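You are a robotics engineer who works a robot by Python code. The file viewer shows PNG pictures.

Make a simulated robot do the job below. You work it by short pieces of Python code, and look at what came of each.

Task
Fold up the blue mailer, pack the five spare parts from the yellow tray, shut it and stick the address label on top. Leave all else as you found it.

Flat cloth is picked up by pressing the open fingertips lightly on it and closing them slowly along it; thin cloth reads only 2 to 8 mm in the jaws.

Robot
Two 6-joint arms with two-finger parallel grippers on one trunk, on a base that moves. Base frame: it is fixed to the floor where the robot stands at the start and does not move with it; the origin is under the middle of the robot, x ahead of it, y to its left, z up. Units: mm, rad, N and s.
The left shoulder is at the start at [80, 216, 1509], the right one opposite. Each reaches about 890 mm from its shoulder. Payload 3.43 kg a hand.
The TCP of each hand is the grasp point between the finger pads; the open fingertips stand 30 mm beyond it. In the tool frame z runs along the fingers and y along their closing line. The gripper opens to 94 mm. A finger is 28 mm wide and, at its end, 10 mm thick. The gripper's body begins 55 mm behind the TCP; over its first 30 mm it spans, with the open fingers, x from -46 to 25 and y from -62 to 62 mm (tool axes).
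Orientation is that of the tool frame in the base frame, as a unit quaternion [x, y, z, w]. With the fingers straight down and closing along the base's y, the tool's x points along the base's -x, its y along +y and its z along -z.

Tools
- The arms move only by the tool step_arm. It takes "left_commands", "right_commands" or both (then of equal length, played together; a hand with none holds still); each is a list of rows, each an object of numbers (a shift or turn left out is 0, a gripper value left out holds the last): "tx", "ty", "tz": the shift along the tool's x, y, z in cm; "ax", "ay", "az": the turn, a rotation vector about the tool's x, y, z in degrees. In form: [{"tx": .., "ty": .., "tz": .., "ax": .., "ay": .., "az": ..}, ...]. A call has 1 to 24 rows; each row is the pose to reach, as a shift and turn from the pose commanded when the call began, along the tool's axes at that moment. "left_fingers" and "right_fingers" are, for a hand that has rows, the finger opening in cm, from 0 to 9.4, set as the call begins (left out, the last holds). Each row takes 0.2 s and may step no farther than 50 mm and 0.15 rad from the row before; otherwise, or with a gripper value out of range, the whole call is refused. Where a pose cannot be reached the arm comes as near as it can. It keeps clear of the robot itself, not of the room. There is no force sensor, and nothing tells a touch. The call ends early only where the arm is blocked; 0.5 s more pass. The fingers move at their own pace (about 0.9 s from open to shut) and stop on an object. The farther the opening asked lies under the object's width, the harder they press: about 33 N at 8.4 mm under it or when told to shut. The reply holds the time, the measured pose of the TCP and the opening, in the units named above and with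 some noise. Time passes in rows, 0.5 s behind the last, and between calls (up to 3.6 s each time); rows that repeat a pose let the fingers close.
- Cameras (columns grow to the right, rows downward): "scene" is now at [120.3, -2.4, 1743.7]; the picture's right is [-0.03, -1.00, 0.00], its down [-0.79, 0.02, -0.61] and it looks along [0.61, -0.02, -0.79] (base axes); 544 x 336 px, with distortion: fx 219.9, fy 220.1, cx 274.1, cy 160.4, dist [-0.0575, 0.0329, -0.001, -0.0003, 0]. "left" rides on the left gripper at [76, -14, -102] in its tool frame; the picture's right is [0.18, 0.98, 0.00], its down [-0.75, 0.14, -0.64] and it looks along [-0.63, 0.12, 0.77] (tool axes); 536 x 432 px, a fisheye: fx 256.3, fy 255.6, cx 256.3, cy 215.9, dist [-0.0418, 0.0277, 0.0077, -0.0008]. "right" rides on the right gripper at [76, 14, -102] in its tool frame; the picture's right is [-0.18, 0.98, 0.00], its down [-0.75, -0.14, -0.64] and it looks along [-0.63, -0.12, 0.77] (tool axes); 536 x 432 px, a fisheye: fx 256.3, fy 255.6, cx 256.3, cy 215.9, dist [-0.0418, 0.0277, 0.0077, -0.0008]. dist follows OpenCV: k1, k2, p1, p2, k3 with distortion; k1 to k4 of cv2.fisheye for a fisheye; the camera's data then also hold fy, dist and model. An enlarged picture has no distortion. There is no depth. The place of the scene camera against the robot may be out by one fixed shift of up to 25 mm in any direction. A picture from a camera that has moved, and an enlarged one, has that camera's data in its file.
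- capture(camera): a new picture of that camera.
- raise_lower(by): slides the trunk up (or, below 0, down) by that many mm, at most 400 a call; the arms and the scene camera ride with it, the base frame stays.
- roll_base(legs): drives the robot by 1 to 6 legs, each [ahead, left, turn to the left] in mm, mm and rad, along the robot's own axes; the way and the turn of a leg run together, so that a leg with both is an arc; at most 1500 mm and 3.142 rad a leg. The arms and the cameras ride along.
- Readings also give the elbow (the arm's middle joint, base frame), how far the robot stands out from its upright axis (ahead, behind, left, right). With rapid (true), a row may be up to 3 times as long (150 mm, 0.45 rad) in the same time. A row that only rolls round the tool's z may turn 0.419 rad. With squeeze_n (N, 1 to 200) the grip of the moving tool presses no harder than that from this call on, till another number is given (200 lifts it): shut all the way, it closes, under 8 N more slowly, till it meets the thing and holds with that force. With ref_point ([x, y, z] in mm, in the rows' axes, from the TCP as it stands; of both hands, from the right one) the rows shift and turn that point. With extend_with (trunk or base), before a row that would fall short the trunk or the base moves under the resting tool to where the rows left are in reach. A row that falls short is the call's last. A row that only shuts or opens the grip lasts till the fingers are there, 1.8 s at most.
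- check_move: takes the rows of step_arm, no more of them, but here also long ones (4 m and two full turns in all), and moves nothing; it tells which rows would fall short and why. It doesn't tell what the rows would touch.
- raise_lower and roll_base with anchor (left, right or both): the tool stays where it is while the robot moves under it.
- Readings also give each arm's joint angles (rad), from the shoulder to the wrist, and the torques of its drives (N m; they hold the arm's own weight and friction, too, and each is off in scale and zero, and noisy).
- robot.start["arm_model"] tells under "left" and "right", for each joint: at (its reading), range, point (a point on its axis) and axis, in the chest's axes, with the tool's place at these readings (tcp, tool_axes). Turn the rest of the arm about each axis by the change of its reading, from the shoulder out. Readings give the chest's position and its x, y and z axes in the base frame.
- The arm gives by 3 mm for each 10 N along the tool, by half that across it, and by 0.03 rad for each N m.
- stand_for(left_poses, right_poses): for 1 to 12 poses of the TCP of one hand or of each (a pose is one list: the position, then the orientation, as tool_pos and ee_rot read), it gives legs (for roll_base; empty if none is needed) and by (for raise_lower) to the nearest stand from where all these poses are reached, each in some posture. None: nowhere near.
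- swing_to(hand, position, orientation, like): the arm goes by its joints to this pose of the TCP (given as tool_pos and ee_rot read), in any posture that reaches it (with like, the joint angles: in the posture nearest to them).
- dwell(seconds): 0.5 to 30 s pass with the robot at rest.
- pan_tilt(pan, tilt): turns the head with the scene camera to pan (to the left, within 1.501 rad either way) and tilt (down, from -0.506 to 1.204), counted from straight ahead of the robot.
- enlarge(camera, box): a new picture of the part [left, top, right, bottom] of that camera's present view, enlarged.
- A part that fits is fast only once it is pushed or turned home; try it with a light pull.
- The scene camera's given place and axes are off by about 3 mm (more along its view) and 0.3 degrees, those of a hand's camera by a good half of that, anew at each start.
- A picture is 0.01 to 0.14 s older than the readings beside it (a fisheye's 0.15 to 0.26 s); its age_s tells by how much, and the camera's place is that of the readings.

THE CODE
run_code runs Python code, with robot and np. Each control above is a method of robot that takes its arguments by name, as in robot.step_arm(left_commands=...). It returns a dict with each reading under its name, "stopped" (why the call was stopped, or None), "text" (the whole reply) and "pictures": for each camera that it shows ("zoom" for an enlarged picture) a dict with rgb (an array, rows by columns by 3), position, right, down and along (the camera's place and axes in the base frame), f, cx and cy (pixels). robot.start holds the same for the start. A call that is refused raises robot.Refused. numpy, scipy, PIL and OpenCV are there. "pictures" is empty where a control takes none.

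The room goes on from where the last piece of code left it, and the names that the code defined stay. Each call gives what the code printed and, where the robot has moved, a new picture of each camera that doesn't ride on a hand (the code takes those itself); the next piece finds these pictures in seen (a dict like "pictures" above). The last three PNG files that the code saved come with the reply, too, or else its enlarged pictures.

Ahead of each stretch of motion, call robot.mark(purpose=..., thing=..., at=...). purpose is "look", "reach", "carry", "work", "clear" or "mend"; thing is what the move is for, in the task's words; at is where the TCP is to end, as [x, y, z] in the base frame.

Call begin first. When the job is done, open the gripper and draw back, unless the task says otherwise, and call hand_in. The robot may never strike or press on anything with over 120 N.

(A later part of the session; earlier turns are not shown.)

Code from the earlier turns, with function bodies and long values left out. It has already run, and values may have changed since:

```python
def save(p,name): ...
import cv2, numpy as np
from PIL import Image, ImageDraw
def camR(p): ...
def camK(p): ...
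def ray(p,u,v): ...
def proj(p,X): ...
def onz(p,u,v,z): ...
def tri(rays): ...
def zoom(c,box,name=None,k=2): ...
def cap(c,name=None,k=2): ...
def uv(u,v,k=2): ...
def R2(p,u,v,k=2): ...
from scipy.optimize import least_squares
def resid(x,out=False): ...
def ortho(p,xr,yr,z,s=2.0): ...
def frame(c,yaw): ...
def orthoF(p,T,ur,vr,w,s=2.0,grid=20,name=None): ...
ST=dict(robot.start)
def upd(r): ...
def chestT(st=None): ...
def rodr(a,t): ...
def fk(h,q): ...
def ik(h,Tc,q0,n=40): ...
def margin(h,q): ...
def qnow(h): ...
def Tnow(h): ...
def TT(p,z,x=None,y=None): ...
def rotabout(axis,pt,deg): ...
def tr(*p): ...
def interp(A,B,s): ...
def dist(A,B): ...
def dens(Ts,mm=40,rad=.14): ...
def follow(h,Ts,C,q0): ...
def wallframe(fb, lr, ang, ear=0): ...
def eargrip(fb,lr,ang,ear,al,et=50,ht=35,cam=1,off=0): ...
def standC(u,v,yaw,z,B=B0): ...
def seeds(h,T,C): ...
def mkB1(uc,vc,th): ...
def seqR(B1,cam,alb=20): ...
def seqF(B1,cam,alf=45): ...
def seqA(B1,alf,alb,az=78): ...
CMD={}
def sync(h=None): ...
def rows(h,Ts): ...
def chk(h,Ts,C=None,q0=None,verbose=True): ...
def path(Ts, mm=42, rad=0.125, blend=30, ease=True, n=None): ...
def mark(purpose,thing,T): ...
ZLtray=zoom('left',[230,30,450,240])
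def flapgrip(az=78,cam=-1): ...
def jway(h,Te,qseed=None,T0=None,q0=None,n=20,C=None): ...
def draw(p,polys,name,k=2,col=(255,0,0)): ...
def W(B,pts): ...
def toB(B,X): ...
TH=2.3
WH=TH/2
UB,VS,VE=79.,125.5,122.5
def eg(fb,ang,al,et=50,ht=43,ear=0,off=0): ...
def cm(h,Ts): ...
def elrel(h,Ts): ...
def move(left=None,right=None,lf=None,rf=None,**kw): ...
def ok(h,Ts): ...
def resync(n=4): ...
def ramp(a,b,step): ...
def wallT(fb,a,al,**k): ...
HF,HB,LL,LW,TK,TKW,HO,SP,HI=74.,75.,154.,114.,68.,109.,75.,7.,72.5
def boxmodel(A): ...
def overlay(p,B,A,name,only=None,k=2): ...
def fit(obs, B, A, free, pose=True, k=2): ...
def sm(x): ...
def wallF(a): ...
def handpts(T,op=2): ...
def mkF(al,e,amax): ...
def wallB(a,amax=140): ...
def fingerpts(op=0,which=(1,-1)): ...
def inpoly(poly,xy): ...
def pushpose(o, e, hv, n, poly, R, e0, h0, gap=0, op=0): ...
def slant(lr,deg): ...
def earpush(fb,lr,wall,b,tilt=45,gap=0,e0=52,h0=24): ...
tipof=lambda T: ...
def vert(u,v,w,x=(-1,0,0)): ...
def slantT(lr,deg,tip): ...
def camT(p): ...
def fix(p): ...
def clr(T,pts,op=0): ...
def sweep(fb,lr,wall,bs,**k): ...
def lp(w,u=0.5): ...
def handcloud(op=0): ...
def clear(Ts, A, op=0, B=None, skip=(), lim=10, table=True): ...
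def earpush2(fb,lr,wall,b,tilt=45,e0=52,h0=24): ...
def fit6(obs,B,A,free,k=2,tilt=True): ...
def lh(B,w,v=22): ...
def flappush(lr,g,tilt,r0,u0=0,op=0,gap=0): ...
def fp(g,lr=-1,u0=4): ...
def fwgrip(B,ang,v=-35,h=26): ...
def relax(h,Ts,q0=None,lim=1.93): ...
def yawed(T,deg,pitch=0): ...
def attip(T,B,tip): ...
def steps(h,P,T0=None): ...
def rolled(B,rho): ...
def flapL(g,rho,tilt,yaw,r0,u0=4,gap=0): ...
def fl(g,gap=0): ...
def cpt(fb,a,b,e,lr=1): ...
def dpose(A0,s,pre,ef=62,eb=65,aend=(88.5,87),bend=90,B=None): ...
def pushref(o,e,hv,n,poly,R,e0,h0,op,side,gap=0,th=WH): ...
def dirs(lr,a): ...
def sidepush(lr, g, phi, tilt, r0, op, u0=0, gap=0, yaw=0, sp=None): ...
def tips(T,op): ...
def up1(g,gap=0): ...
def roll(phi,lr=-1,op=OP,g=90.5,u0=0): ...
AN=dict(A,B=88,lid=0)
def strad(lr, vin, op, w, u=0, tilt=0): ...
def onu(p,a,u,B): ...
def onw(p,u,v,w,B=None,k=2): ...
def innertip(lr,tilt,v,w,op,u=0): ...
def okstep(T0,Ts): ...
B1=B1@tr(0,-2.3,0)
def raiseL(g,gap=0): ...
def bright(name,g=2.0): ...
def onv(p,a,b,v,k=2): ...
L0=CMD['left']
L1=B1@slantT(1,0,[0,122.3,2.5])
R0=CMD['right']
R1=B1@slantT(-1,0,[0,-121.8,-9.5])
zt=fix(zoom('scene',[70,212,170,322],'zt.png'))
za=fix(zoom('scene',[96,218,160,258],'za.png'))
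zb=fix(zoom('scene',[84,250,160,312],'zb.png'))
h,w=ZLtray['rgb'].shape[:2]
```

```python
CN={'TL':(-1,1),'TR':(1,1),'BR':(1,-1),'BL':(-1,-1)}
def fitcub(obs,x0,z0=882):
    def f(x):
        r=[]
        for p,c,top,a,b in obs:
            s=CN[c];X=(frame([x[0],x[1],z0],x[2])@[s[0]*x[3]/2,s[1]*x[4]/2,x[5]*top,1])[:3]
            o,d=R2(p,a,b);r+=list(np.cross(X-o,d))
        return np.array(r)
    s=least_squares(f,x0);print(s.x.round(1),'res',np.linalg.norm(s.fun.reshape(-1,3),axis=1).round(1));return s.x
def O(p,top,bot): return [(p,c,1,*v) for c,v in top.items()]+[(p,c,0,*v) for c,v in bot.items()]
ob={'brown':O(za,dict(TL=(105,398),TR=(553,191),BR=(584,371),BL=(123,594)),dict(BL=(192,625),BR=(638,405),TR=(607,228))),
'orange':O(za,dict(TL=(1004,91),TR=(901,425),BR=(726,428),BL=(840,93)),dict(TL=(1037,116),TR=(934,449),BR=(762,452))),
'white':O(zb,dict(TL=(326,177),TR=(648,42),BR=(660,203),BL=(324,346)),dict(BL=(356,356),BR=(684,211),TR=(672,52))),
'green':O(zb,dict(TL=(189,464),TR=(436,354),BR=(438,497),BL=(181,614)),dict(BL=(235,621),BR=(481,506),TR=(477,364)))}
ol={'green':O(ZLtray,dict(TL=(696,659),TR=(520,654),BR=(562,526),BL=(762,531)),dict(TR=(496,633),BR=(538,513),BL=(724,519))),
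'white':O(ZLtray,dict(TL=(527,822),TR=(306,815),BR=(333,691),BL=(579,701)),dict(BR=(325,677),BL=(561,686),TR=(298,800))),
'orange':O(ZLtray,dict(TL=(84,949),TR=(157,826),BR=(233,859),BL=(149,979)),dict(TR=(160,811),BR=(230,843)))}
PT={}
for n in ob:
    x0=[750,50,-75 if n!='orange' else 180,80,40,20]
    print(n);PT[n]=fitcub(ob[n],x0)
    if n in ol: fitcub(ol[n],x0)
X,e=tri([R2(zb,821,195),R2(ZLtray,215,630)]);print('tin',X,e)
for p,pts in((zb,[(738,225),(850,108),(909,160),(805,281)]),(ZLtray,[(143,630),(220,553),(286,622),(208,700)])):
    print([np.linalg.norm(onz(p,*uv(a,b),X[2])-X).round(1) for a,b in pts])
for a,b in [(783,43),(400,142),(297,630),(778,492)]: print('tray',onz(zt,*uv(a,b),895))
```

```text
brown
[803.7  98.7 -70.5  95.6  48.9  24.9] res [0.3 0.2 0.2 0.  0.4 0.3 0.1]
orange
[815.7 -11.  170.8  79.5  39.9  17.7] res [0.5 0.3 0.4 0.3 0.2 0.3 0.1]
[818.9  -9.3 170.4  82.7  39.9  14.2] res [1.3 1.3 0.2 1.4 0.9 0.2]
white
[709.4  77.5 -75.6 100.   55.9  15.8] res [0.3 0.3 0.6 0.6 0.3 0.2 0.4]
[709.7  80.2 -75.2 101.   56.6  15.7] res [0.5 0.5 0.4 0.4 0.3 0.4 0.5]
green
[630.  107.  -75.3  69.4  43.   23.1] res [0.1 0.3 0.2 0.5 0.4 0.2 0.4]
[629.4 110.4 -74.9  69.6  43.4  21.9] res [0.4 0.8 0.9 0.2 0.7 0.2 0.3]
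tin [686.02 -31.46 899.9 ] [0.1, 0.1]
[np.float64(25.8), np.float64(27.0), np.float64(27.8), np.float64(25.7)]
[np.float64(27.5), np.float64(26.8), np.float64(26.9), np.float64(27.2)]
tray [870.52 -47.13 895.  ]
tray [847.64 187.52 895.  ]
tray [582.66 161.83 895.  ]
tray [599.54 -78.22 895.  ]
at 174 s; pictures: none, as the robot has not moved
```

```python
print(HB,LL,LW,TK,TKW,WH,UB)
def lidT(th,Bang=90,B=None):
    # frame of the lid's inner face: origin on the hinge, x = e (inner normal), y = v, z = h (along the lid)
    B=B1 if B is None else B
    a=np.radians(Bang);o=np.array([UB+HB*np.cos(a),0,TH+HB*np.sin(a)])
    t=np.radians(th);T=np.eye(4);T[:3,:3]=np.array([[np.cos(t),0,-np.sin(t)],[0,1,0],[np.sin(t),0,np.cos(t)]]);T[:3,3]=o
    return B@T     # x points outward (back), z along the lid
def tuckgrip(lr,psi,th=0,r=34,depth=22,yaw=0,B=None):
    z=np.array([0,-lr*np.cos(np.radians(yaw)),-np.sin(np.radians(yaw))])
    T=TT([0,0,0],z,x=[0,0,1]);T[:3,3]=np.array([TH/2,lr*(TKW-depth),LL+r])-30*z
    return lidT(th,B=B)@rotabout([0,-1,0],[0,0,LL],psi)@T
def winggrip(lr,phi,th=0,gam=50,e=44,h=106,B=None):
    g=np.radians(gam);z=np.array([0,-lr*np.sin(g),-np.cos(g)])
    T=TT([0,0,0],z,x=[0,0,1]);T[:3,3]=np.array([TH/2,lr*(LW+e),h])-30*z
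    return lidT(th,B=B)@rotabout([0,0,lr],[0,lr*LW,0],phi)@T
print(toB(B1,tipof(winggrip(1,90))),toB(B1,tipof(winggrip(-1,90,50))),toB(B1,tipof(tuckgrip(-1,100))))
```

```text
75.0 154.0 114.0 68.0 109.0 1.15 79.0
[ 35.   115.15 183.3 ] [ -30.48 -115.15  111.73] [ 45.32 -87.   226.53]
at 174 s; pictures: none, as the robot has not moved
```

```python
C0=chestT()
def evalseq(h,Ts,C,q0):
    qs,e,mg,el=follow(h,Ts,C,q0);elc=(el-C[:3,3])@C[:3,:3]
    return qs,e,mg,elc
for back in (0,60,120):
  for dz in (-100,0,30):
    C=C0@tr(-back,0,dz);out=[]
    q=follow('right',dens([CMD['right'],tuckgrip(-1,0)]),C,qnow('right'))[0][-1]
    qs,e,mg,el=evalseq('right',[tuckgrip(-1,p) for p in range(0,101,10)],C,q)
    print(back,dz,'tuck e%.3f'%e,mg.round(2),'el',el[0].round())
    for gam in (45,55):
        q=follow('right',dens([CMD['right'],winggrip(-1,0,gam=gam)]),C,qnow('right'))[0][-1]
        Ts=[winggrip(-1,p,gam=gam) for p in range(0,99,7)]+[winggrip(-1,95,t,gam=gam) for t in range(0,51,5)]
        qs,e,mg,el=evalseq('right',Ts,C,q)
        print('    wing',gam,'e%.3f'%e,mg.round(2),'q5 start %.2f mid %.2f end %.2f'%(qs[0,4],qs[14,4],qs[-1,4]),'el',el[14].round(),el[-1].round())
```

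```text
0 -100 tuck e0.000 [1.65 1.41 0.89 1.21 0.24 1.02] el [ 244. -249. -323.]
    wing 45 e0.000 [ 1.04  0.67  0.13  1.11 -0.13 -1.96] q5 start -2.13 mid -1.72 end -0.91 el [ 127. -190. -360.] [ -11. -314. -339.]
    wing 55 e0.000 [ 1.06  0.68  0.11  0.83 -0.06 -2.22] q5 start -2.06 mid -1.49 end -0.99 el [  89. -210. -364.] [  -2. -301. -345.]
0 0 tuck e0.000 [1.65 1.39 1.15 1.27 0.22 1.32] el [ 231. -247. -330.]
    wing 45 e0.000 [ 1.04  0.71  0.33  0.91  0.05 -2.31] q5 start -1.96 mid -1.40 end -1.00 el [  76. -218. -364.] [  12. -289. -350.]
    wing 55 e0.000 [ 1.06  0.73  0.34  0.68  0.08 -2.52] q5 start -1.92 mid -1.20 end -1.15 el [  49. -235. -362.] [  30. -268. -357.]
0 30 tuck e0.000 [1.65 1.4  1.2  1.29 0.22 1.42] el [ 233. -247. -329.]
    wing 45 e0.000 [ 1.04  0.73  0.4   0.85  0.11 -2.42] q5 start -1.90 mid -1.31 end -1.03 el [  67. -223. -364.] [  23. -277. -354.]
    wing 55 e0.000 [ 1.06  0.75  0.43  0.65  0.13 -2.61] q5 start -1.87 mid -1.12 end -1.22 el [  44. -238. -362.] [  45. -252. -361.]
60 -100 tuck e0.000 [1.68 1.57 1.13 1.23 0.26 1.13] el [ 295. -255. -291.]
    wing 45 e0.000 [ 1.24  0.79  0.29  1.1  -0.04 -1.95] q5 start -2.05 mid -1.66 end -0.71 el [ 170. -175. -350.] [   6. -269. -352.]
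    wing 55 e0.000 [ 1.25  0.81  0.27  0.75  0.02 -2.29] q5 start -1.99 mid -1.44 end -0.81 el [ 134. -189. -359.] [  18. -259. -356.]
60 0 tuck e0.000 [1.67 1.58 0.99 1.29 0.25 1.44] el [ 292. -254. -293.]
    wing 45 e0.000 [ 1.24  0.84  0.49  0.79  0.13 -2.38] q5 start -1.87 mid -1.36 end -0.81 el [ 123. -196. -361.] [  31. -251. -359.]
    wing 55 e0.000 [ 1.25  0.85  0.49  0.55  0.17 -2.62] q5 start -1.84 mid -1.15 end -1.01 el [  95. -208. -364.] [  55. -233. -363.]
60 30 tuck e0.000 [1.67 1.6  0.86 1.31 0.25 1.55] el [ 299. -256. -288.]
    wing 45 e0.000 [ 1.24  0.86  0.56  0.72  0.19 -2.49] q5 start -1.81 mid -1.28 end -0.87 el [ 115. -200. -362.] [  44. -241. -361.]
    wing 55 e0.000 [ 1.25  0.88  0.57  0.5   0.22 -2.71] q5 start -1.79 mid -1.07 end -1.09 el [  89. -211. -364.] [  73. -220. -364.]
120 -100 tuck e0.000 [1.7  1.42 0.93 1.26 0.27 1.29] el [ 349. -260. -241.]
    wing 45 e0.000 [ 1.37  0.93  0.45  1.1   0.07 -1.95] q5 start -1.94 mid -1.59 end -0.58 el [ 213. -165. -335.] [  43. -236. -362.]
    wing 55 e0.000 [ 1.37  0.95  0.46  0.68  0.12 -2.36] q5 start -1.89 mid -1.38 end -0.70 el [ 179. -174. -348.] [  56. -228. -363.]
120 0 tuck e0.000 [ 1.7   1.01 -0.32  1.37  0.3   1.95] el [ 409. -270. -145.]
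    wing 45 e0.000 [ 1.37  0.98  0.67  0.7   0.26 -2.45] q5 start -1.75 mid -1.31 end -0.70 el [ 173. -181. -350.] [  70. -221. -364.]
    wing 55 e0.000 [ 1.37  0.99  0.66  0.43  0.29 -2.71] q5 start -1.71 mid -1.10 end -0.93 el [ 144. -189. -357.] [  97. -206. -364.]
120 30 tuck e0.067 [1.7  1.25 0.18 1.35 0.28 1.86] el [ 384. -265. -193.]
    wing 45 e0.000 [ 1.37  1.    0.74  0.6   0.33 -2.58] q5 start -1.67 mid -1.23 end -0.77 el [ 165. -183. -352.] [  84. -213. -364.]
    wing 55 e0.000 [ 1.37  1.02  0.53  0.38  0.37 -2.81] q5 start -1.63 mid -1.02 end -1.03 el [ 139. -191. -358.] [ 120. -194. -361.]
at 174 s; pictures: none, as the robot has not moved
```

```python
FL=rotabout([0,0,1],[0,0,0],180)
for fl in (0,1):
    C=C0@tr(0,0,0)
    Ts=[winggrip(-1,p,gam=50) for p in range(0,99,14)]+[winggrip(-1,95,t,gam=50) for t in range(10,51,10)]
    if fl:Ts=[T@FL for T in Ts]
    q=follow('right',dens([CMD['right'],Ts[0]]),C,qnow('right'))[0][-1]
    qs,e,mg,el=evalseq('right',Ts,C,q);print(fl);print(qs)
for fl in (0,1):
    Ts=[tuckgrip(-1,p) for p in range(0,101,25)]
    if fl:Ts=[T@FL for T in Ts]
    q=follow('right',dens([CMD['right'],Ts[0]]),C,qnow('right'))[0][-1]
    qs,e,mg,el=evalseq('right',Ts,C,q);print(fl);print(qs)
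```

```text
0
[[ 0.24  0.37  1.51  0.93 -1.94  1.67]
 [ 0.25  0.22  1.73  0.91 -1.81  1.86]
 [ 0.23  0.07  1.91  0.84 -1.65  2.05]
 [ 0.17 -0.06  2.06  0.71 -1.47  2.27]
 [ 0.05 -0.17  2.17  0.49 -1.28  2.55]
 [-0.14 -0.23  2.23  0.17 -1.14  2.94]
 [-0.35 -0.23  2.23 -0.21 -1.15  3.4 ]
 [-0.53 -0.16  2.16 -0.52 -1.3   3.78]
 [-0.58 -0.31  2.15 -0.68 -1.03  3.93]
 [-0.67 -0.4   2.06 -1.   -0.86  4.28]
 [-0.75 -0.43  1.91 -1.41 -0.82  4.71]
 [-0.8  -0.41  1.71 -1.78 -0.9   5.11]
 [-0.82 -0.34  1.46 -2.07 -1.07  5.43]]
1
[[ 0.24  0.37  1.51  0.93 -1.94 -1.47]
 [ 0.25  0.22  1.73  0.91 -1.81 -1.28]
 [ 0.23  0.07  1.91  0.84 -1.65 -1.09]
 [ 0.17 -0.06  2.06  0.71 -1.47 -0.87]
 [ 0.05 -0.17  2.17  0.49 -1.28 -0.59]
 [-0.14 -0.23  2.23  0.17 -1.14 -0.2 ]
 [-0.35 -0.23  2.23 -0.21 -1.15  0.25]
 [-0.53 -0.16  2.16 -0.52 -1.3   0.63]
 [-0.58 -0.31  2.15 -0.68 -1.03  0.79]
 [-0.67 -0.4   2.06 -1.   -0.86  1.14]
 [-0.75 -0.43  1.91 -1.41 -0.82  1.57]
 [-0.8  -0.41  1.71 -1.78 -0.9   1.97]
 [-0.82 -0.34  1.46 -2.07 -1.07  2.28]]
0
[[ 0.2   0.34  1.34  1.59 -1.77  1.68]
 [ 0.21  0.29  1.39  1.59 -1.77  1.26]
 [ 0.21  0.26  1.41  1.59 -1.78  0.81]
 [ 0.22  0.24  1.4   1.59 -1.78  0.34]
 [ 0.22  0.24  1.36  1.58 -1.78 -0.15]]
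1
[[ 0.2   0.34  1.34  1.59 -1.77 -1.46]
 [ 0.21  0.29  1.39  1.59 -1.77 -1.89]
 [ 0.21  0.26  1.41  1.59 -1.78 -2.33]
 [ 0.22  0.24  1.4   1.59 -1.78 -2.8 ]
 [ 0.22  0.24  1.36  1.58 -1.78 -3.29]]
at 174 s; pictures: none, as the robot has not moved
```

```python
for n in PT: PT[n][1]+=2.5
PT['tin']=np.array([686.,-29.5,-85,54,54,18])
def gpose(n,ztip=885.5,off=0,flip=False):
    x=PT[n];a=np.radians(x[2]+(180 if flip else 0));d=np.array([np.cos(a),np.sin(a),0])
    return TT(np.array([x[0],x[1],ztip+30])+off*d,[0,0,-1],x=d)
def up(T,dz): return tr(0,0,dz)@T
def plan(h,keys,mm=46,rad=.14,blend=30,lim=1.96):
    for k in range(8):
        Ts=relax(h,path(keys,mm=mm,rad=rad,blend=blend),lim=lim);s=okstep(keys[0],Ts)
        if s[0]<49.5 and s[1]<.148: return Ts
        if s[0]>=49.5: mm*=.95
        if s[1]>=.148: rad*=.95
    raise RuntimeError('steps')
AN.update(oL=90,sL=90,iL=90,eFL=90,eBL=90,F=85,B=89,lid=0)
Ru=B1@slantT(-1,0,[0,-121.5,3.5])
L0=CMD['left'];G=gpose('white')
La=up(L0,100);Lb=interp(La,up(G,95),.25);Lb[2,3]=1015
TsL=plan('left',[L0,La,Lb,up(G,70)],blend=24)
Rw=tr(*(B1[:3,:3]@[0,-85,0]))@tuckgrip(-1,0)
Ra=up(Ru,100);Rb=attip(interp(Ra,Rw,.6),B1,[20,-195,215])
TsR=plan('right',[Ru,Ra,Rb,Rw],blend=24)
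print(len(TsL),len(TsR));print([toB(B1,tipof(T)).round().tolist() for T in TsR]);print([toB(B1,tipof(T)).round().tolist() for T in TsL])
clear(dens(TsL,10,.05),AN,op=68,skip=('base',));clear(dens(TsR,10,.05),AN,op=30,skip=('base',))
print(ok('left',TsL),ok('right',TsR))
```

```text
18 22
[[0.0, -122.0, 30.0], [0.0, -122.0, 74.0], [0.0, -126.0, 109.0], [1.0, -132.0, 118.0], [2.0, -138.0, 127.0], [3.0, -145.0, 136.0], [5.0, -151.0, 146.0], [6.0, -157.0, 155.0], [8.0, -164.0, 165.0], [10.0, -170.0, 175.0], [12.0, -176.0, 186.0], [15.0, -183.0, 196.0], [18.0, -189.0, 206.0], [22.0, -193.0, 216.0], [29.0, -191.0, 223.0], [36.0, -187.0, 229.0], [44.0, -184.0, 236.0], [52.0, -181.0, 243.0], [60.0, -178.0, 249.0], [68.0, -175.0, 256.0], [76.0, -173.0, 262.0], [80.0, -172.0, 265.0]]
[[0.0, 122.0, 29.0], [0.0, 122.0, 72.0], [-6.0, 138.0, 103.0], [-17.0, 166.0, 104.0], [-28.0, 194.0, 104.0], [-39.0, 222.0, 105.0], [-50.0, 250.0, 103.0], [-61.0, 278.0, 100.0], [-72.0, 305.0, 98.0], [-83.0, 333.0, 95.0], [-94.0, 361.0, 92.0], [-105.0, 389.0, 90.0], [-115.0, 417.0, 87.0], [-126.0, 444.0, 85.0], [-137.0, 472.0, 82.0], [-148.0, 500.0, 79.0], [-159.0, 528.0, 77.0], [-164.0, 540.0, 76.0]]
near: {}
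near: {}
left n 18 err 0.000 mg [0.89 1.1  0.52 2.86 0.05 2.  ] qend [ 0.98  0.16  1.74 -0.   -1.89  1.  ] elbow z 1114 maxdq 0.13
CM left 18 every row is in reach
right n 22 err 0.000 mg [1.44 1.25 0.6  1.27 0.05 1.36] qend [ 0.37  0.41  1.23  1.6  -1.93  1.64] elbow z 1121 maxdq 0.14
CM right 22 every row is in reach
True True
at 174 s; pictures: scene
```

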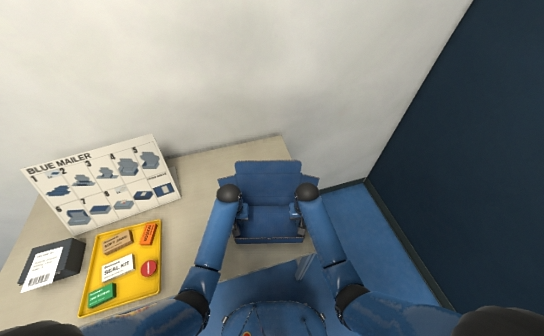

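```python
mark('clear','left side wall of the blue mailer',L0)
move(left=[up(L0,1.5)],right=[Ru],lf=68,squeeze_n=20)
z2=zoom('right',[470,160,530,220],'z2.png');bright('z2.png',2.6)
z1=zoom('left',[210,25,370,185],'z1.png');bright('z1.png')
```

```text
left t 175.8 pos [ 803.6 -358.9  914.6] dev [2.44 0.69 0.6 ] rot 0.004 grip 68.1
right t 175.8 pos [ 760.4 -600.   913.5] dev [ 0.06 -0.05  0.  ] rot 0.004 grip 13.5
at 176 s; pictures: scene, z2.png, z1.png
```

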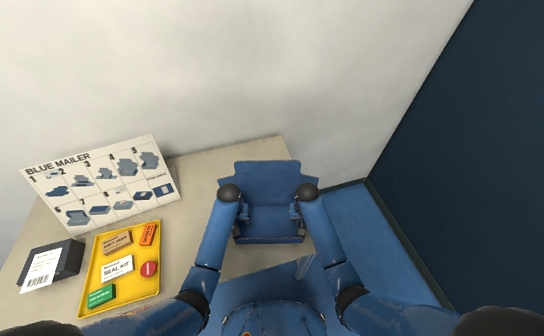

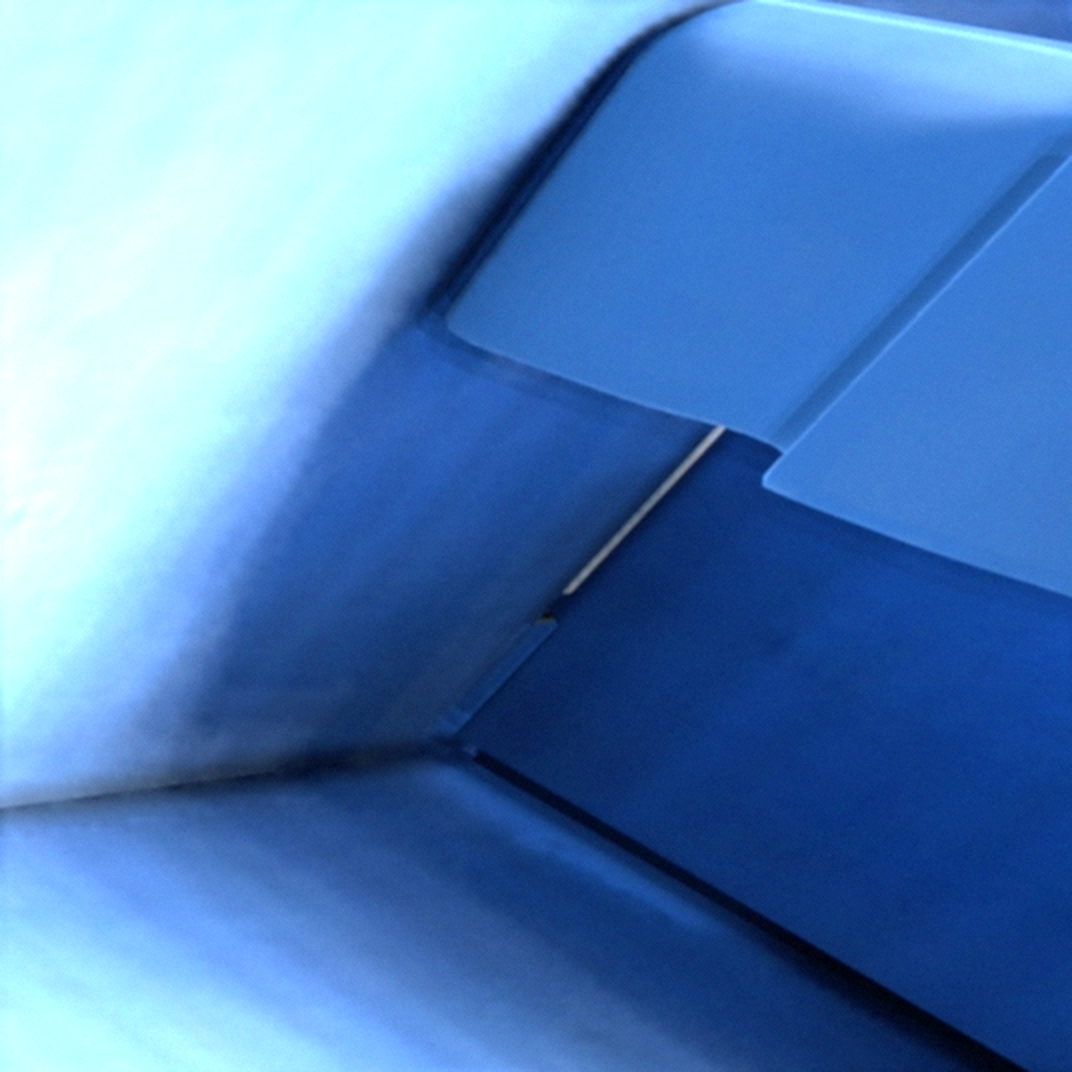

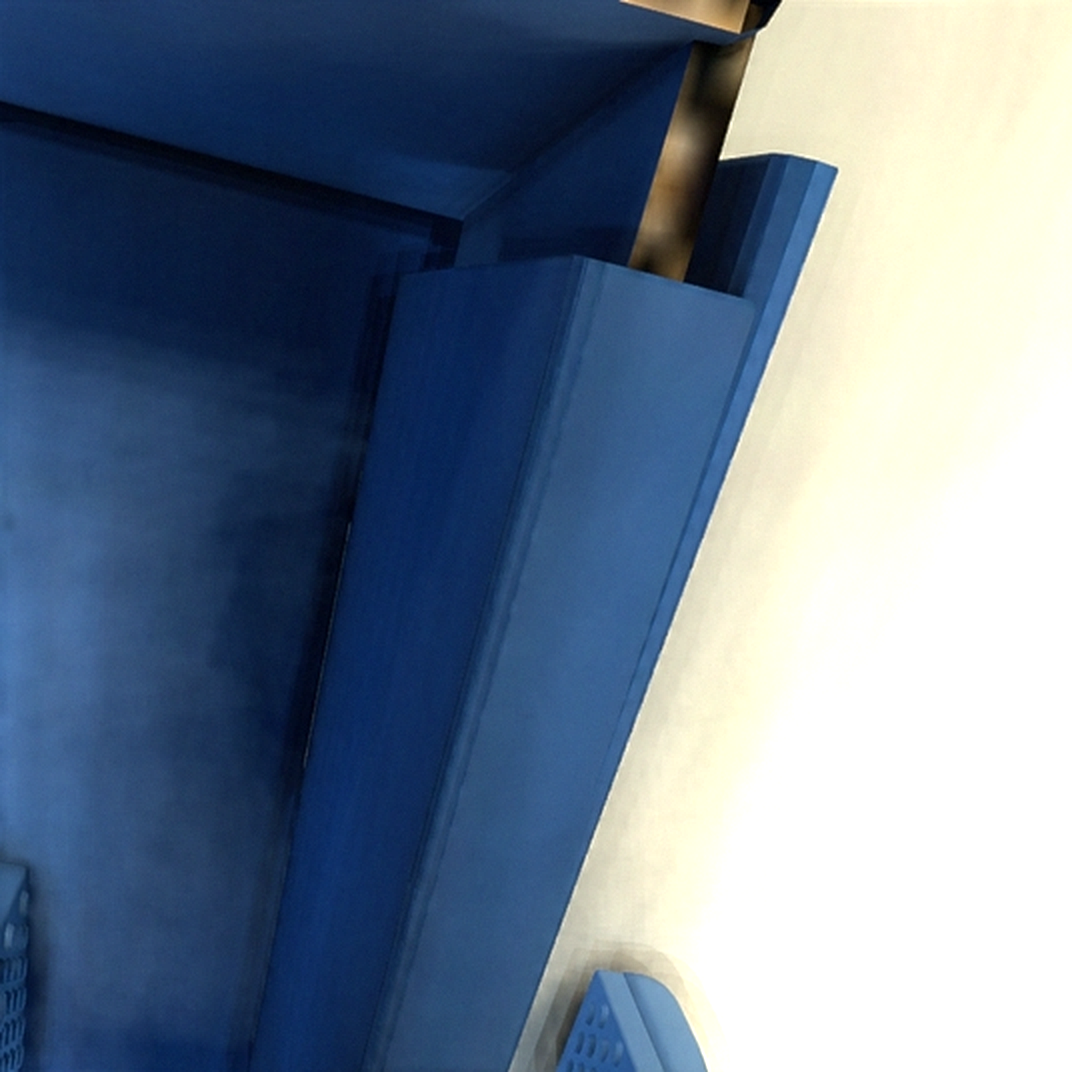

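```python
mark('reach','spare part SEAL KIT in the yellow tray',G)
move(left=TsL,right=[Ru,up(Ru,1)]+TsR,rf=30,squeeze_n=20)
pl=cap('left','l.png');zs=fix(zoom('scene',[205,150,335,260],'zs.png'))
def cubpolys(x,z0=882):
    F=frame([x[0],x[1],z0],x[2]);c=lambda t:[(F@[a*x[3]/2,b*x[4]/2,x[5]*t,1])[:3] for a,b in((-1,1),(1,1),(1,-1),(-1,-1),(-1,1))]
    return [c(0),c(1)]
draw(pl,sum([cubpolys(x) for x in PT.values()],[]),'lo.png')
```

```text
left t 181.0 pos [708.6  80.6 984.5] dev [-0.84  0.6  -1.  ] rot 0.005 grip 68.1
right t 181.0 pos [ 826.2 -691.1 1146.2] dev [0.32 1.63 0.9 ] rot 0.003 grip 30.3
at 181 s; pictures: scene, l.png, zs.png, lo.png
```

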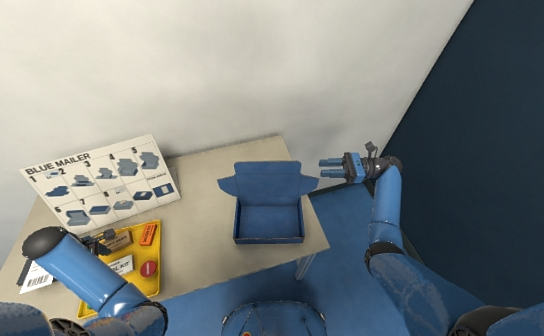

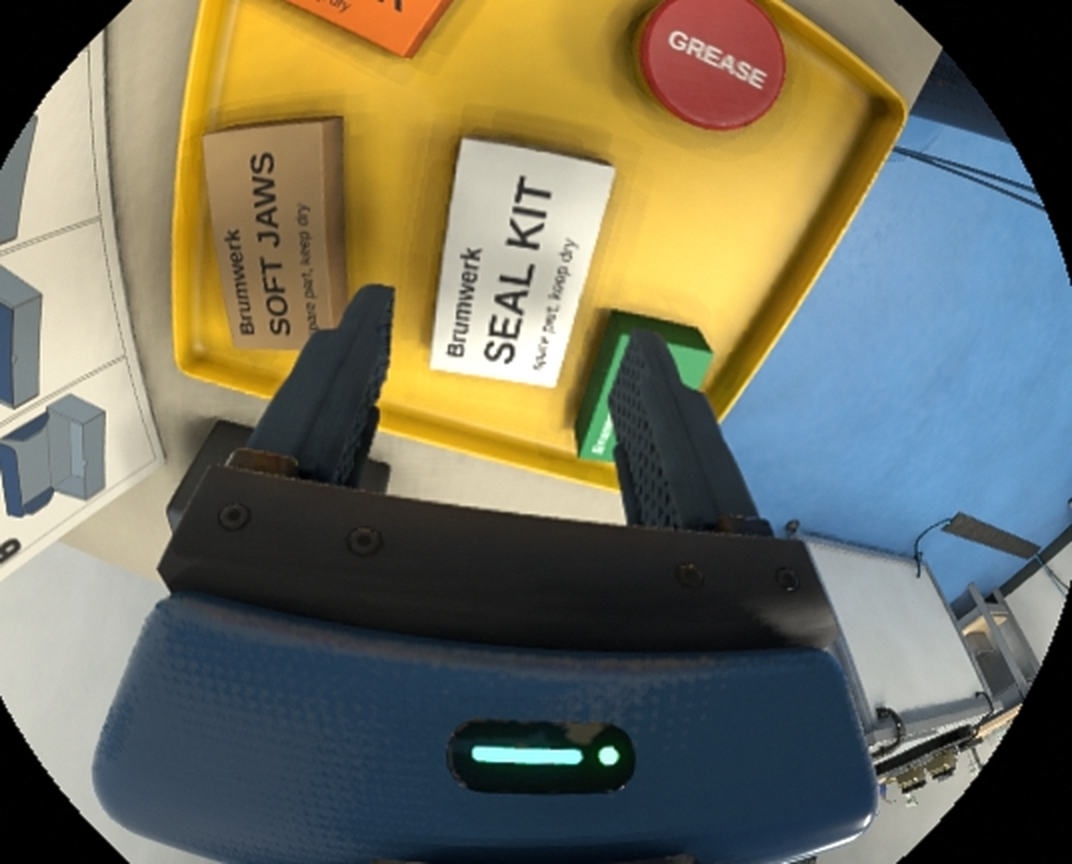

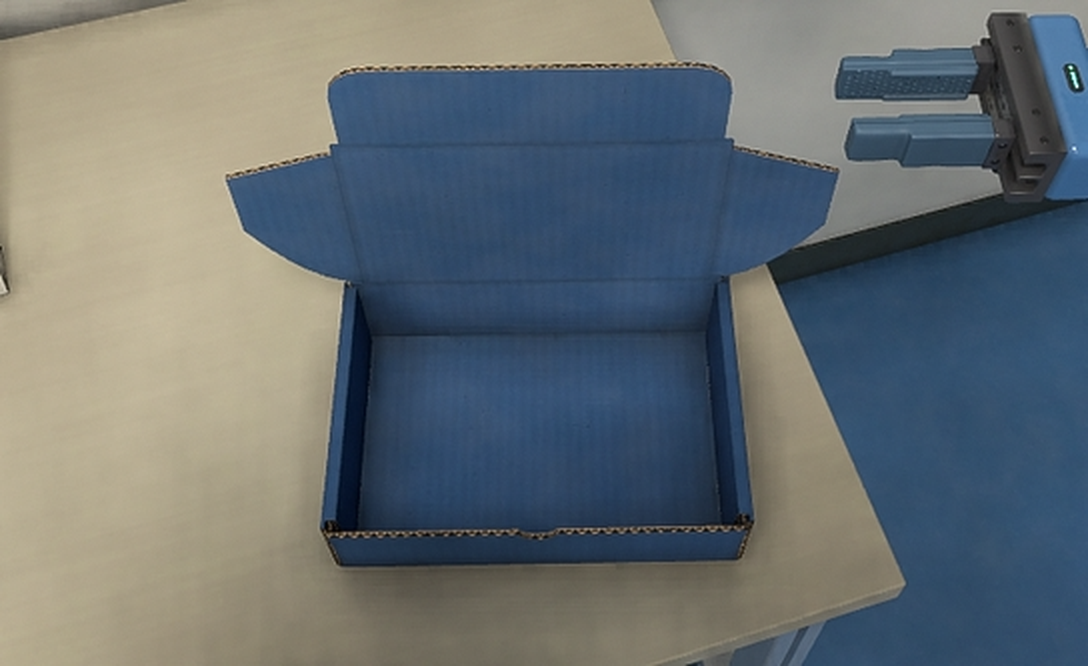

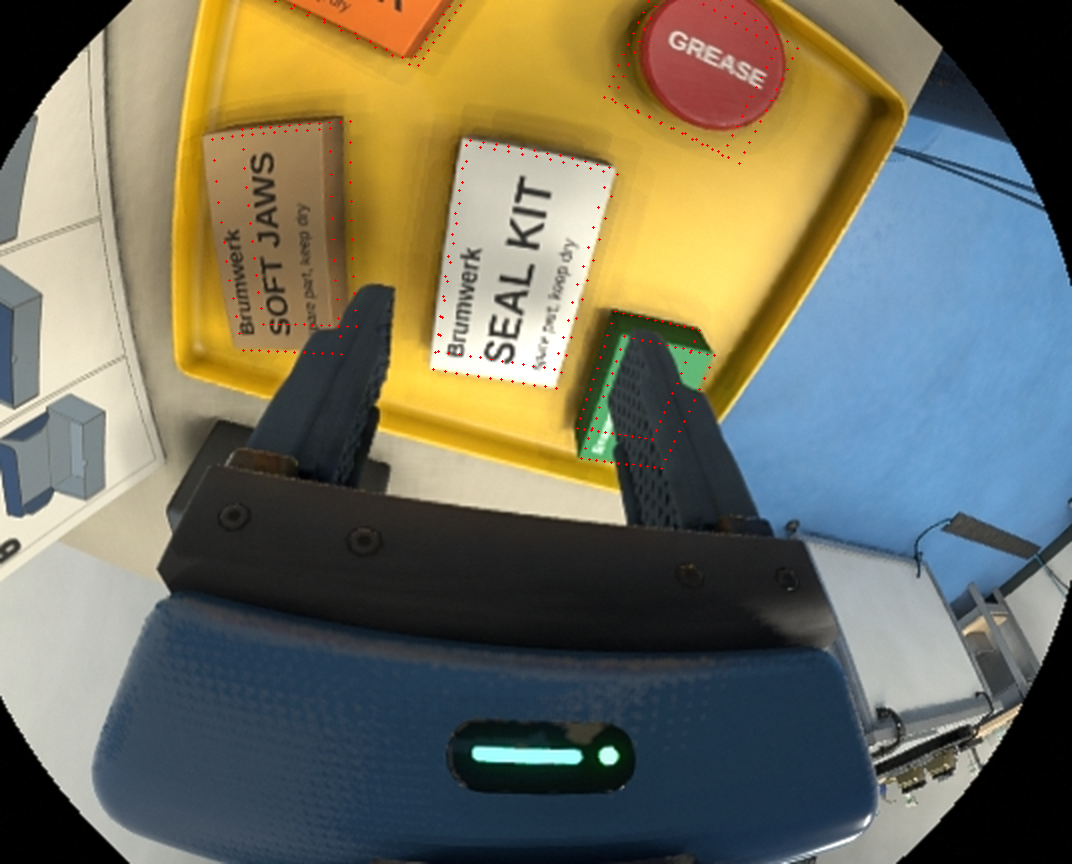

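```python
for a,b in [((343,117),(638,405)),]:
    print(tri([R2(pl,*a),R2(za,*b)]))
for nm,a,b,pp in [('brown TR',(203,135),(553,191),za),('brown BR',(321,121),(584,371),za),('white TR',(463,137),(648,42),zb),('white BR',(614,166),(660,203),zb),('white TL',(430,368),(326,177),zb),('white BL',(556,387),(324,346),zb),('green bot TR',(612,310),(477,364),zb),('green bot BR',(700,328),(481,506),zb)]:
    q=dict(pp);q['position']=pp['position']+[0,2.5,0];print(nm,*tri([R2(pl,*a),R2(q,*b)]))
obs=[(zs,'F',2,327,535),(zs,'F',1,750,527),(zs,'lid',2,331,146),(zs,'lid',1,733,140),(zs,'base',1,340,565),(zs,'base',0,741,558),(zs,'wL',6,226,177),(zs,'wR',6,839,170),(zs,'wL',5,243,229),(zs,'wR',5,826,223),(zs,'lid',3,358,283),(zs,'lid',0,722,277)]
Bs,As=fit(obs,B1,AN,['F','B','lid','wL','wR'])
overlay(zs,Bs,As,'so.png')
```

```text
(array([800.33,  48.6 , 876.57]), [1.4, 1.4])
brown TR [841.3   61.   913.67] [1.9, 1.9]
brown BR [798.11  46.5  908.76] [2.1, 2.1]
white TR [749.83  37.33 898.34] [1.7, 1.7]
white BR [695.73  23.63 896.34] [1.7, 1.7]
white TL [725.24 138.39 893.59] [0.1, 0.1]
white BL [670.39 121.   898.37] [0.3, 0.3]
green bot TR [660.36  82.34 880.5 ] [0.3, 0.3]
green bot BR [617.93  69.81 882.23] [0.5, 0.5]
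shift [-1.98 -2.03 -0.26] {'F': np.float64(86.3), 'B': np.float64(89.8), 'lid': np.float64(-1.9), 'wL': np.float64(-0.2), 'wR': np.float64(1.2)} res [1.2 1.2 0.7 0.2 1.3 1.  0.4 0.7 1.2 0.4 4.6 7.5]
at 181 s; pictures: so.png
```

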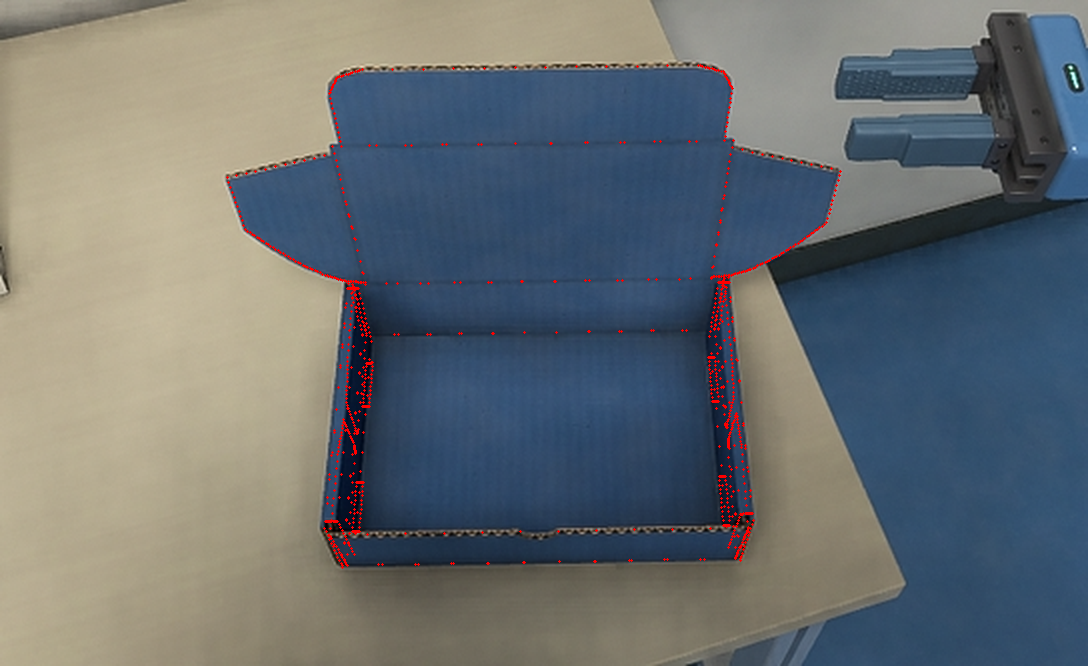

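```python
AN.update(F=86,B=90,lid=-2)
def grab(name,label,sq=20):
    r=move(left=[CMD['left']],lf=0,squeeze_n=sq);w=r['left_grip_width']
    assert abs(w-PT[name][4])<4.5,('width',w);return w
def carry(P,label,op,zc=989):
    T0=CMD['left'];Ta=up(T0,55);Pa=P.copy();Pa[2,3]=zc+30
    Tb=interp(Ta,Pa,.45);Tb[2,3]=zc+30
    Ts=plan('left',[T0,Ta,Tb,Pa,P],blend=24,mm=46)
    nr=clear(dens(Ts,8,.05),AN,op=op,skip=('base',),lim=6)
    assert ok('left',Ts) and not [k for k,v in nr.items() if v[0]<3.5],nr
    print([toB(B1,tipof(T)).round().tolist() for T in Ts[-8:]])
    mark('carry',label+' into the blue mailer',P);return move(left=Ts)
G=gpose('white',886)
mark('reach','spare part SEAL KIT in the yellow tray',G)
move(left=path([CMD['left'],G],mm=35))
grab('white','')
P=B1@vert(18,63,6.8)
carry(P,'spare part SEAL KIT',56)
pl=cap('left','l.png')
```

```text
left t 182.0 pos [709.2  80.9 915.8] dev [-0.24  0.9  -0.2 ] rot 0.006 grip 68.1
left t 183.0 pos [710.3  80.4 915.1] dev [ 0.86  0.4  -0.9 ] rot 0.006 grip 54.4
near: {}
left n 19 err 0.000 mg [0.88 1.07 0.45 2.86 0.05 2.  ] qend [-0.34  0.2   1.47  0.   -1.66  0.34] elbow z 1113 maxdq 0.14
CM left 19 every row is in reach
[[-35.0, 203.0, 109.0], [-23.0, 171.0, 109.0], [-11.0, 139.0, 109.0], [1.0, 107.0, 109.0], [13.0, 75.0, 108.0], [18.0, 63.0, 70.0], [18.0, 63.0, 26.0], [18.0, 63.0, 7.0]]
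left t 187.3 pos [ 810.  -421.1  918.2] dev [ 1.02 -0.03  1.4 ] rot 0.006 grip 54.2
at 187 s; pictures: scene, l.png
```

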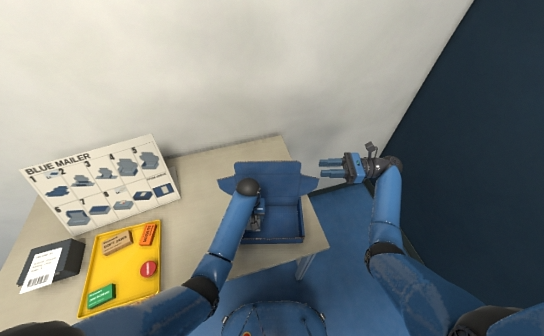

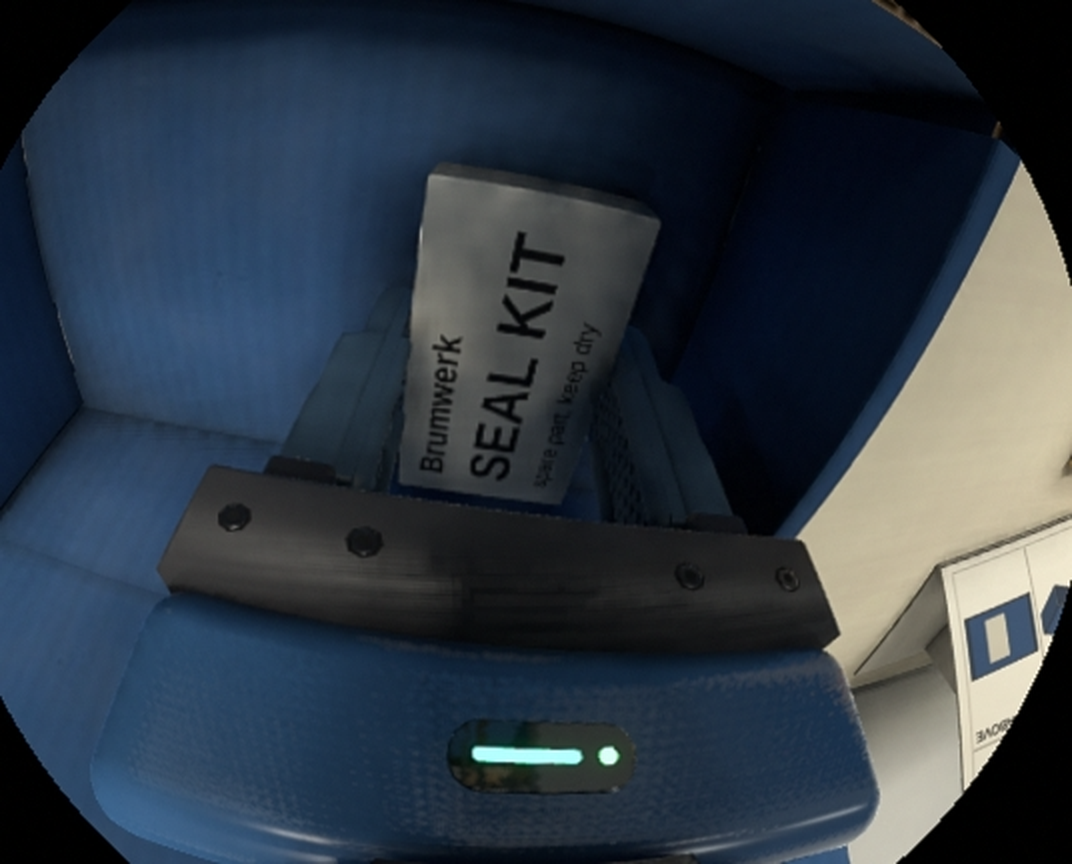

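```python
def reachnext(G,label,op,down=0,zc=985,pre=55):
    T0=up(CMD['left'],-down);La=T0.copy();La[2,3]=zc+30;Ga=up(G,pre)
    Lb=interp(La,Ga,.5);Lb[2,3]=zc+30
    Ts=plan('left',[T0,La,Lb,Ga,G],blend=24,mm=46)
    nr=clear(dens(Ts,8,.05),AN,op=op,skip=('base',),lim=6)
    assert ok('left',Ts) and not [k for k,v in nr.items() if v[0]<2.5],nr
    mark('clear','spare part in the blue mailer',T0)
    move(left=[T0],lf=op)
    assert ST['left_grip_width']>op-3
    mark('reach',label+' in the yellow tray',G);return move(left=Ts)
PT['tin'][2]=-100
G=gpose('tin',886)
reachnext(G,'spare part GREASE tin',64,down=2.5)
pl=cap('left','l.png')
```

```text
near: {}
left n 16 err 0.000 mg [1.07 1.01 0.42 2.86 0.05 2.24] qend [ 0.8  -0.13  1.84  0.   -1.71  0.76] elbow z 1113 maxdq 0.14
CM left 16 every row is in reach
left t 187.9 pos [ 809.2 -421.4  914.9] dev [ 0.22 -0.33  0.6 ] rot 0.007 grip 64.4
left t 191.5 pos [685.3 -29.8 914.3] dev [-0.7 -0.3 -1.7] rot 0.008 grip 64.4
at 192 s; pictures: scene, l.png
```

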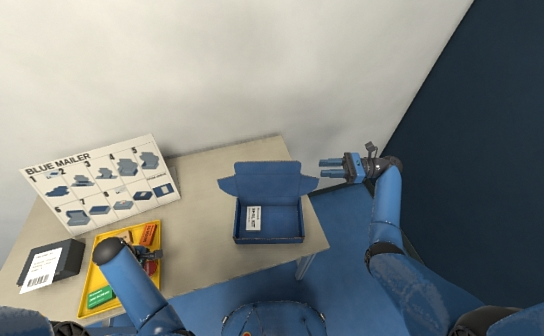

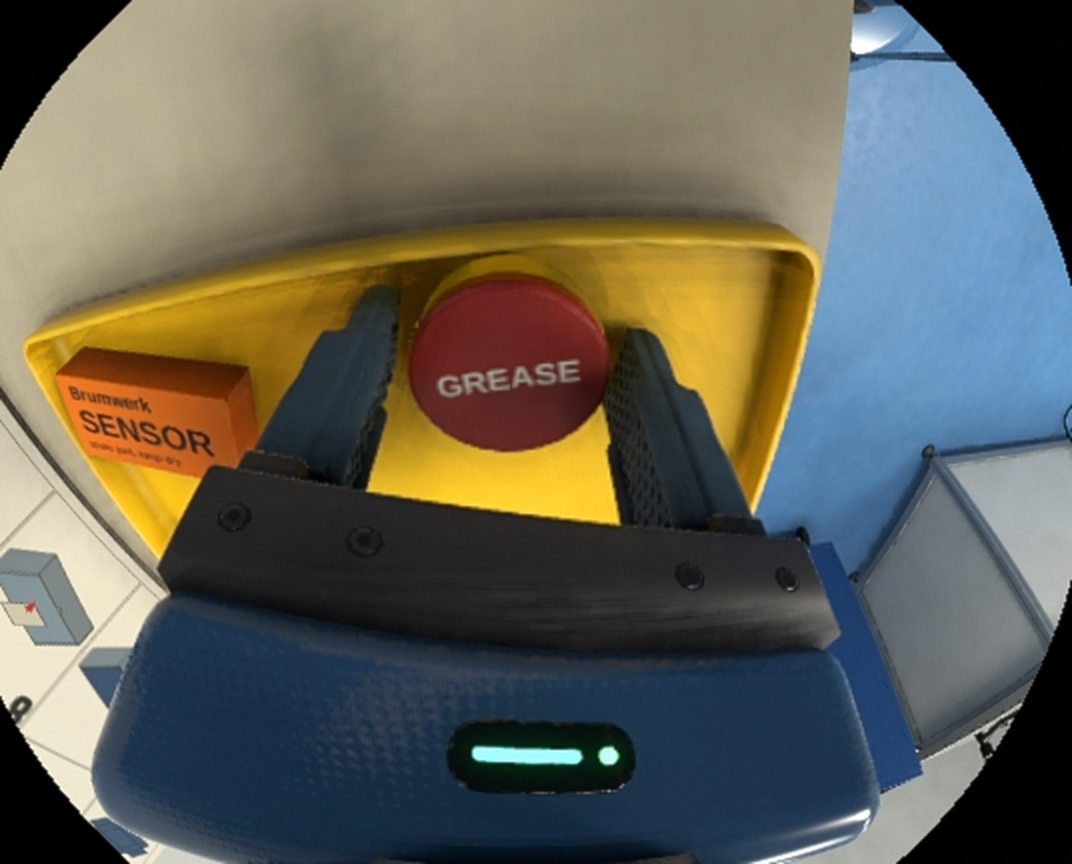

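```python
grab('tin','')
P=B1@vert(-31,-63,4.5)
carry(P,'spare part GREASE tin',54)
pl=cap('left','l.png')
```

```text
left t 192.7 pos [685.5 -29.9 914.3] dev [-0.5 -0.4 -1.7] rot 0.008 grip 53.0
near: {}
left n 16 err 0.000 mg [1.07 0.93 0.32 2.86 0.05 2.14] qend [-0.65  0.24  1.4  -0.   -1.64  0.65] elbow z 1113 maxdq 0.16
CM left 16 every row is in reach
[[-81.0, 117.0, 109.0], [-70.0, 75.0, 109.0], [-58.0, 33.0, 109.0], [-46.0, -9.0, 109.0], [-34.0, -51.0, 107.0], [-31.0, -63.0, 68.0], [-31.0, -63.0, 24.0], [-31.0, -63.0, 5.0]]
left t 196.4 pos [ 741.4 -537.3  914.7] dev [ 1.83 -0.22  0.2 ] rot 0.006 grip 53.0
at 196 s; pictures: scene, l.png
```

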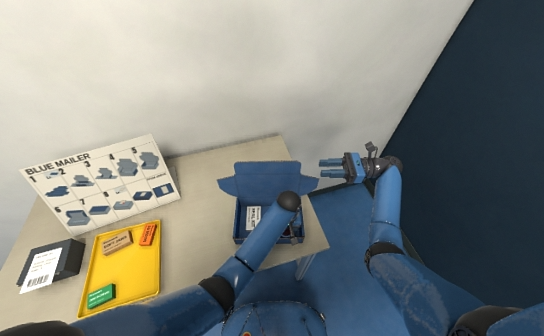

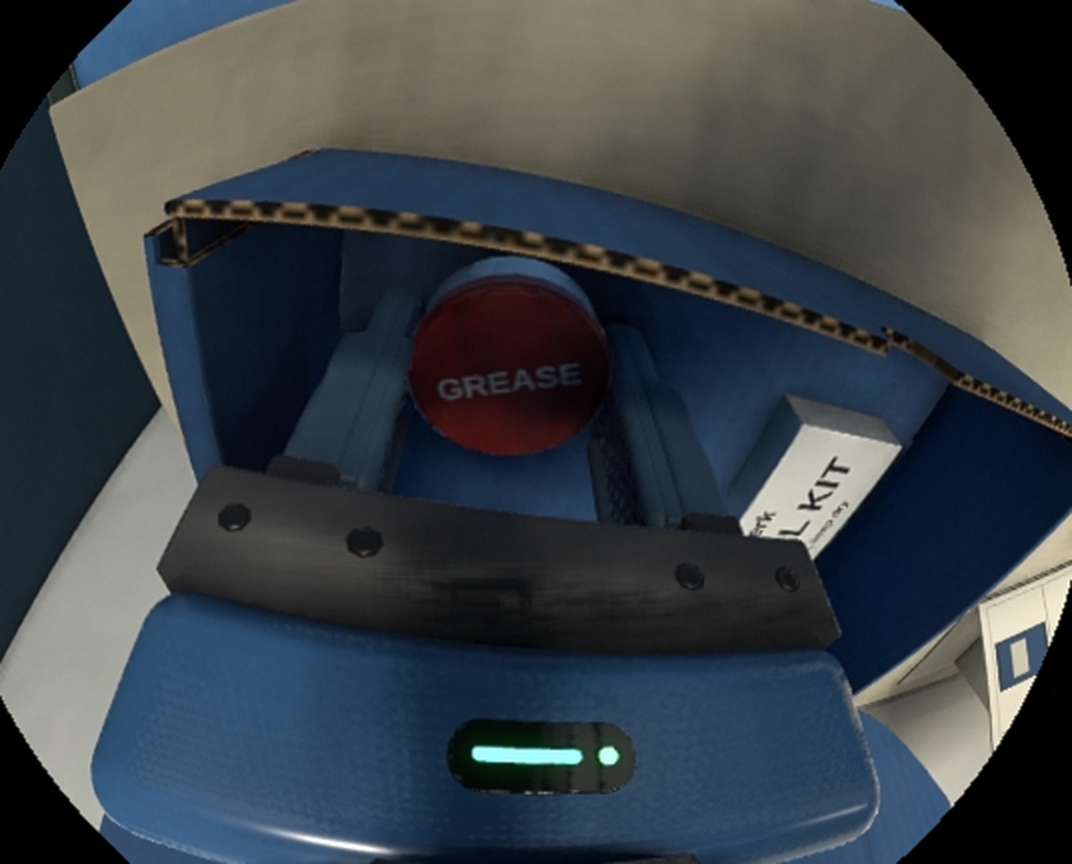

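```python
PT['brown'][0]+=1.2
G=gpose('brown',888)
reachnext(G,'spare part SOFT JAWS',62,down=0.5)
pl=cap('left','l.png');z_=cap('scene')
```

```text
near: {}
left n 19 err 0.000 mg [1.   1.1  0.5  2.86 0.05 1.8 ] qend [ 0.87  0.38  1.2   0.   -1.59  1.2 ] elbow z 1114 maxdq 0.17
CM left 19 every row is in reach
left t 197.1 pos [ 741.5 -537.3  914.6] dev [ 1.93 -0.22  0.6 ] rot 0.008 grip 61.8
left t 201.4 pos [805.2 101.7 917.3] dev [ 0.33  0.51 -0.7 ] rot 0.006 grip 61.8
at 201 s; pictures: scene, l.png
```

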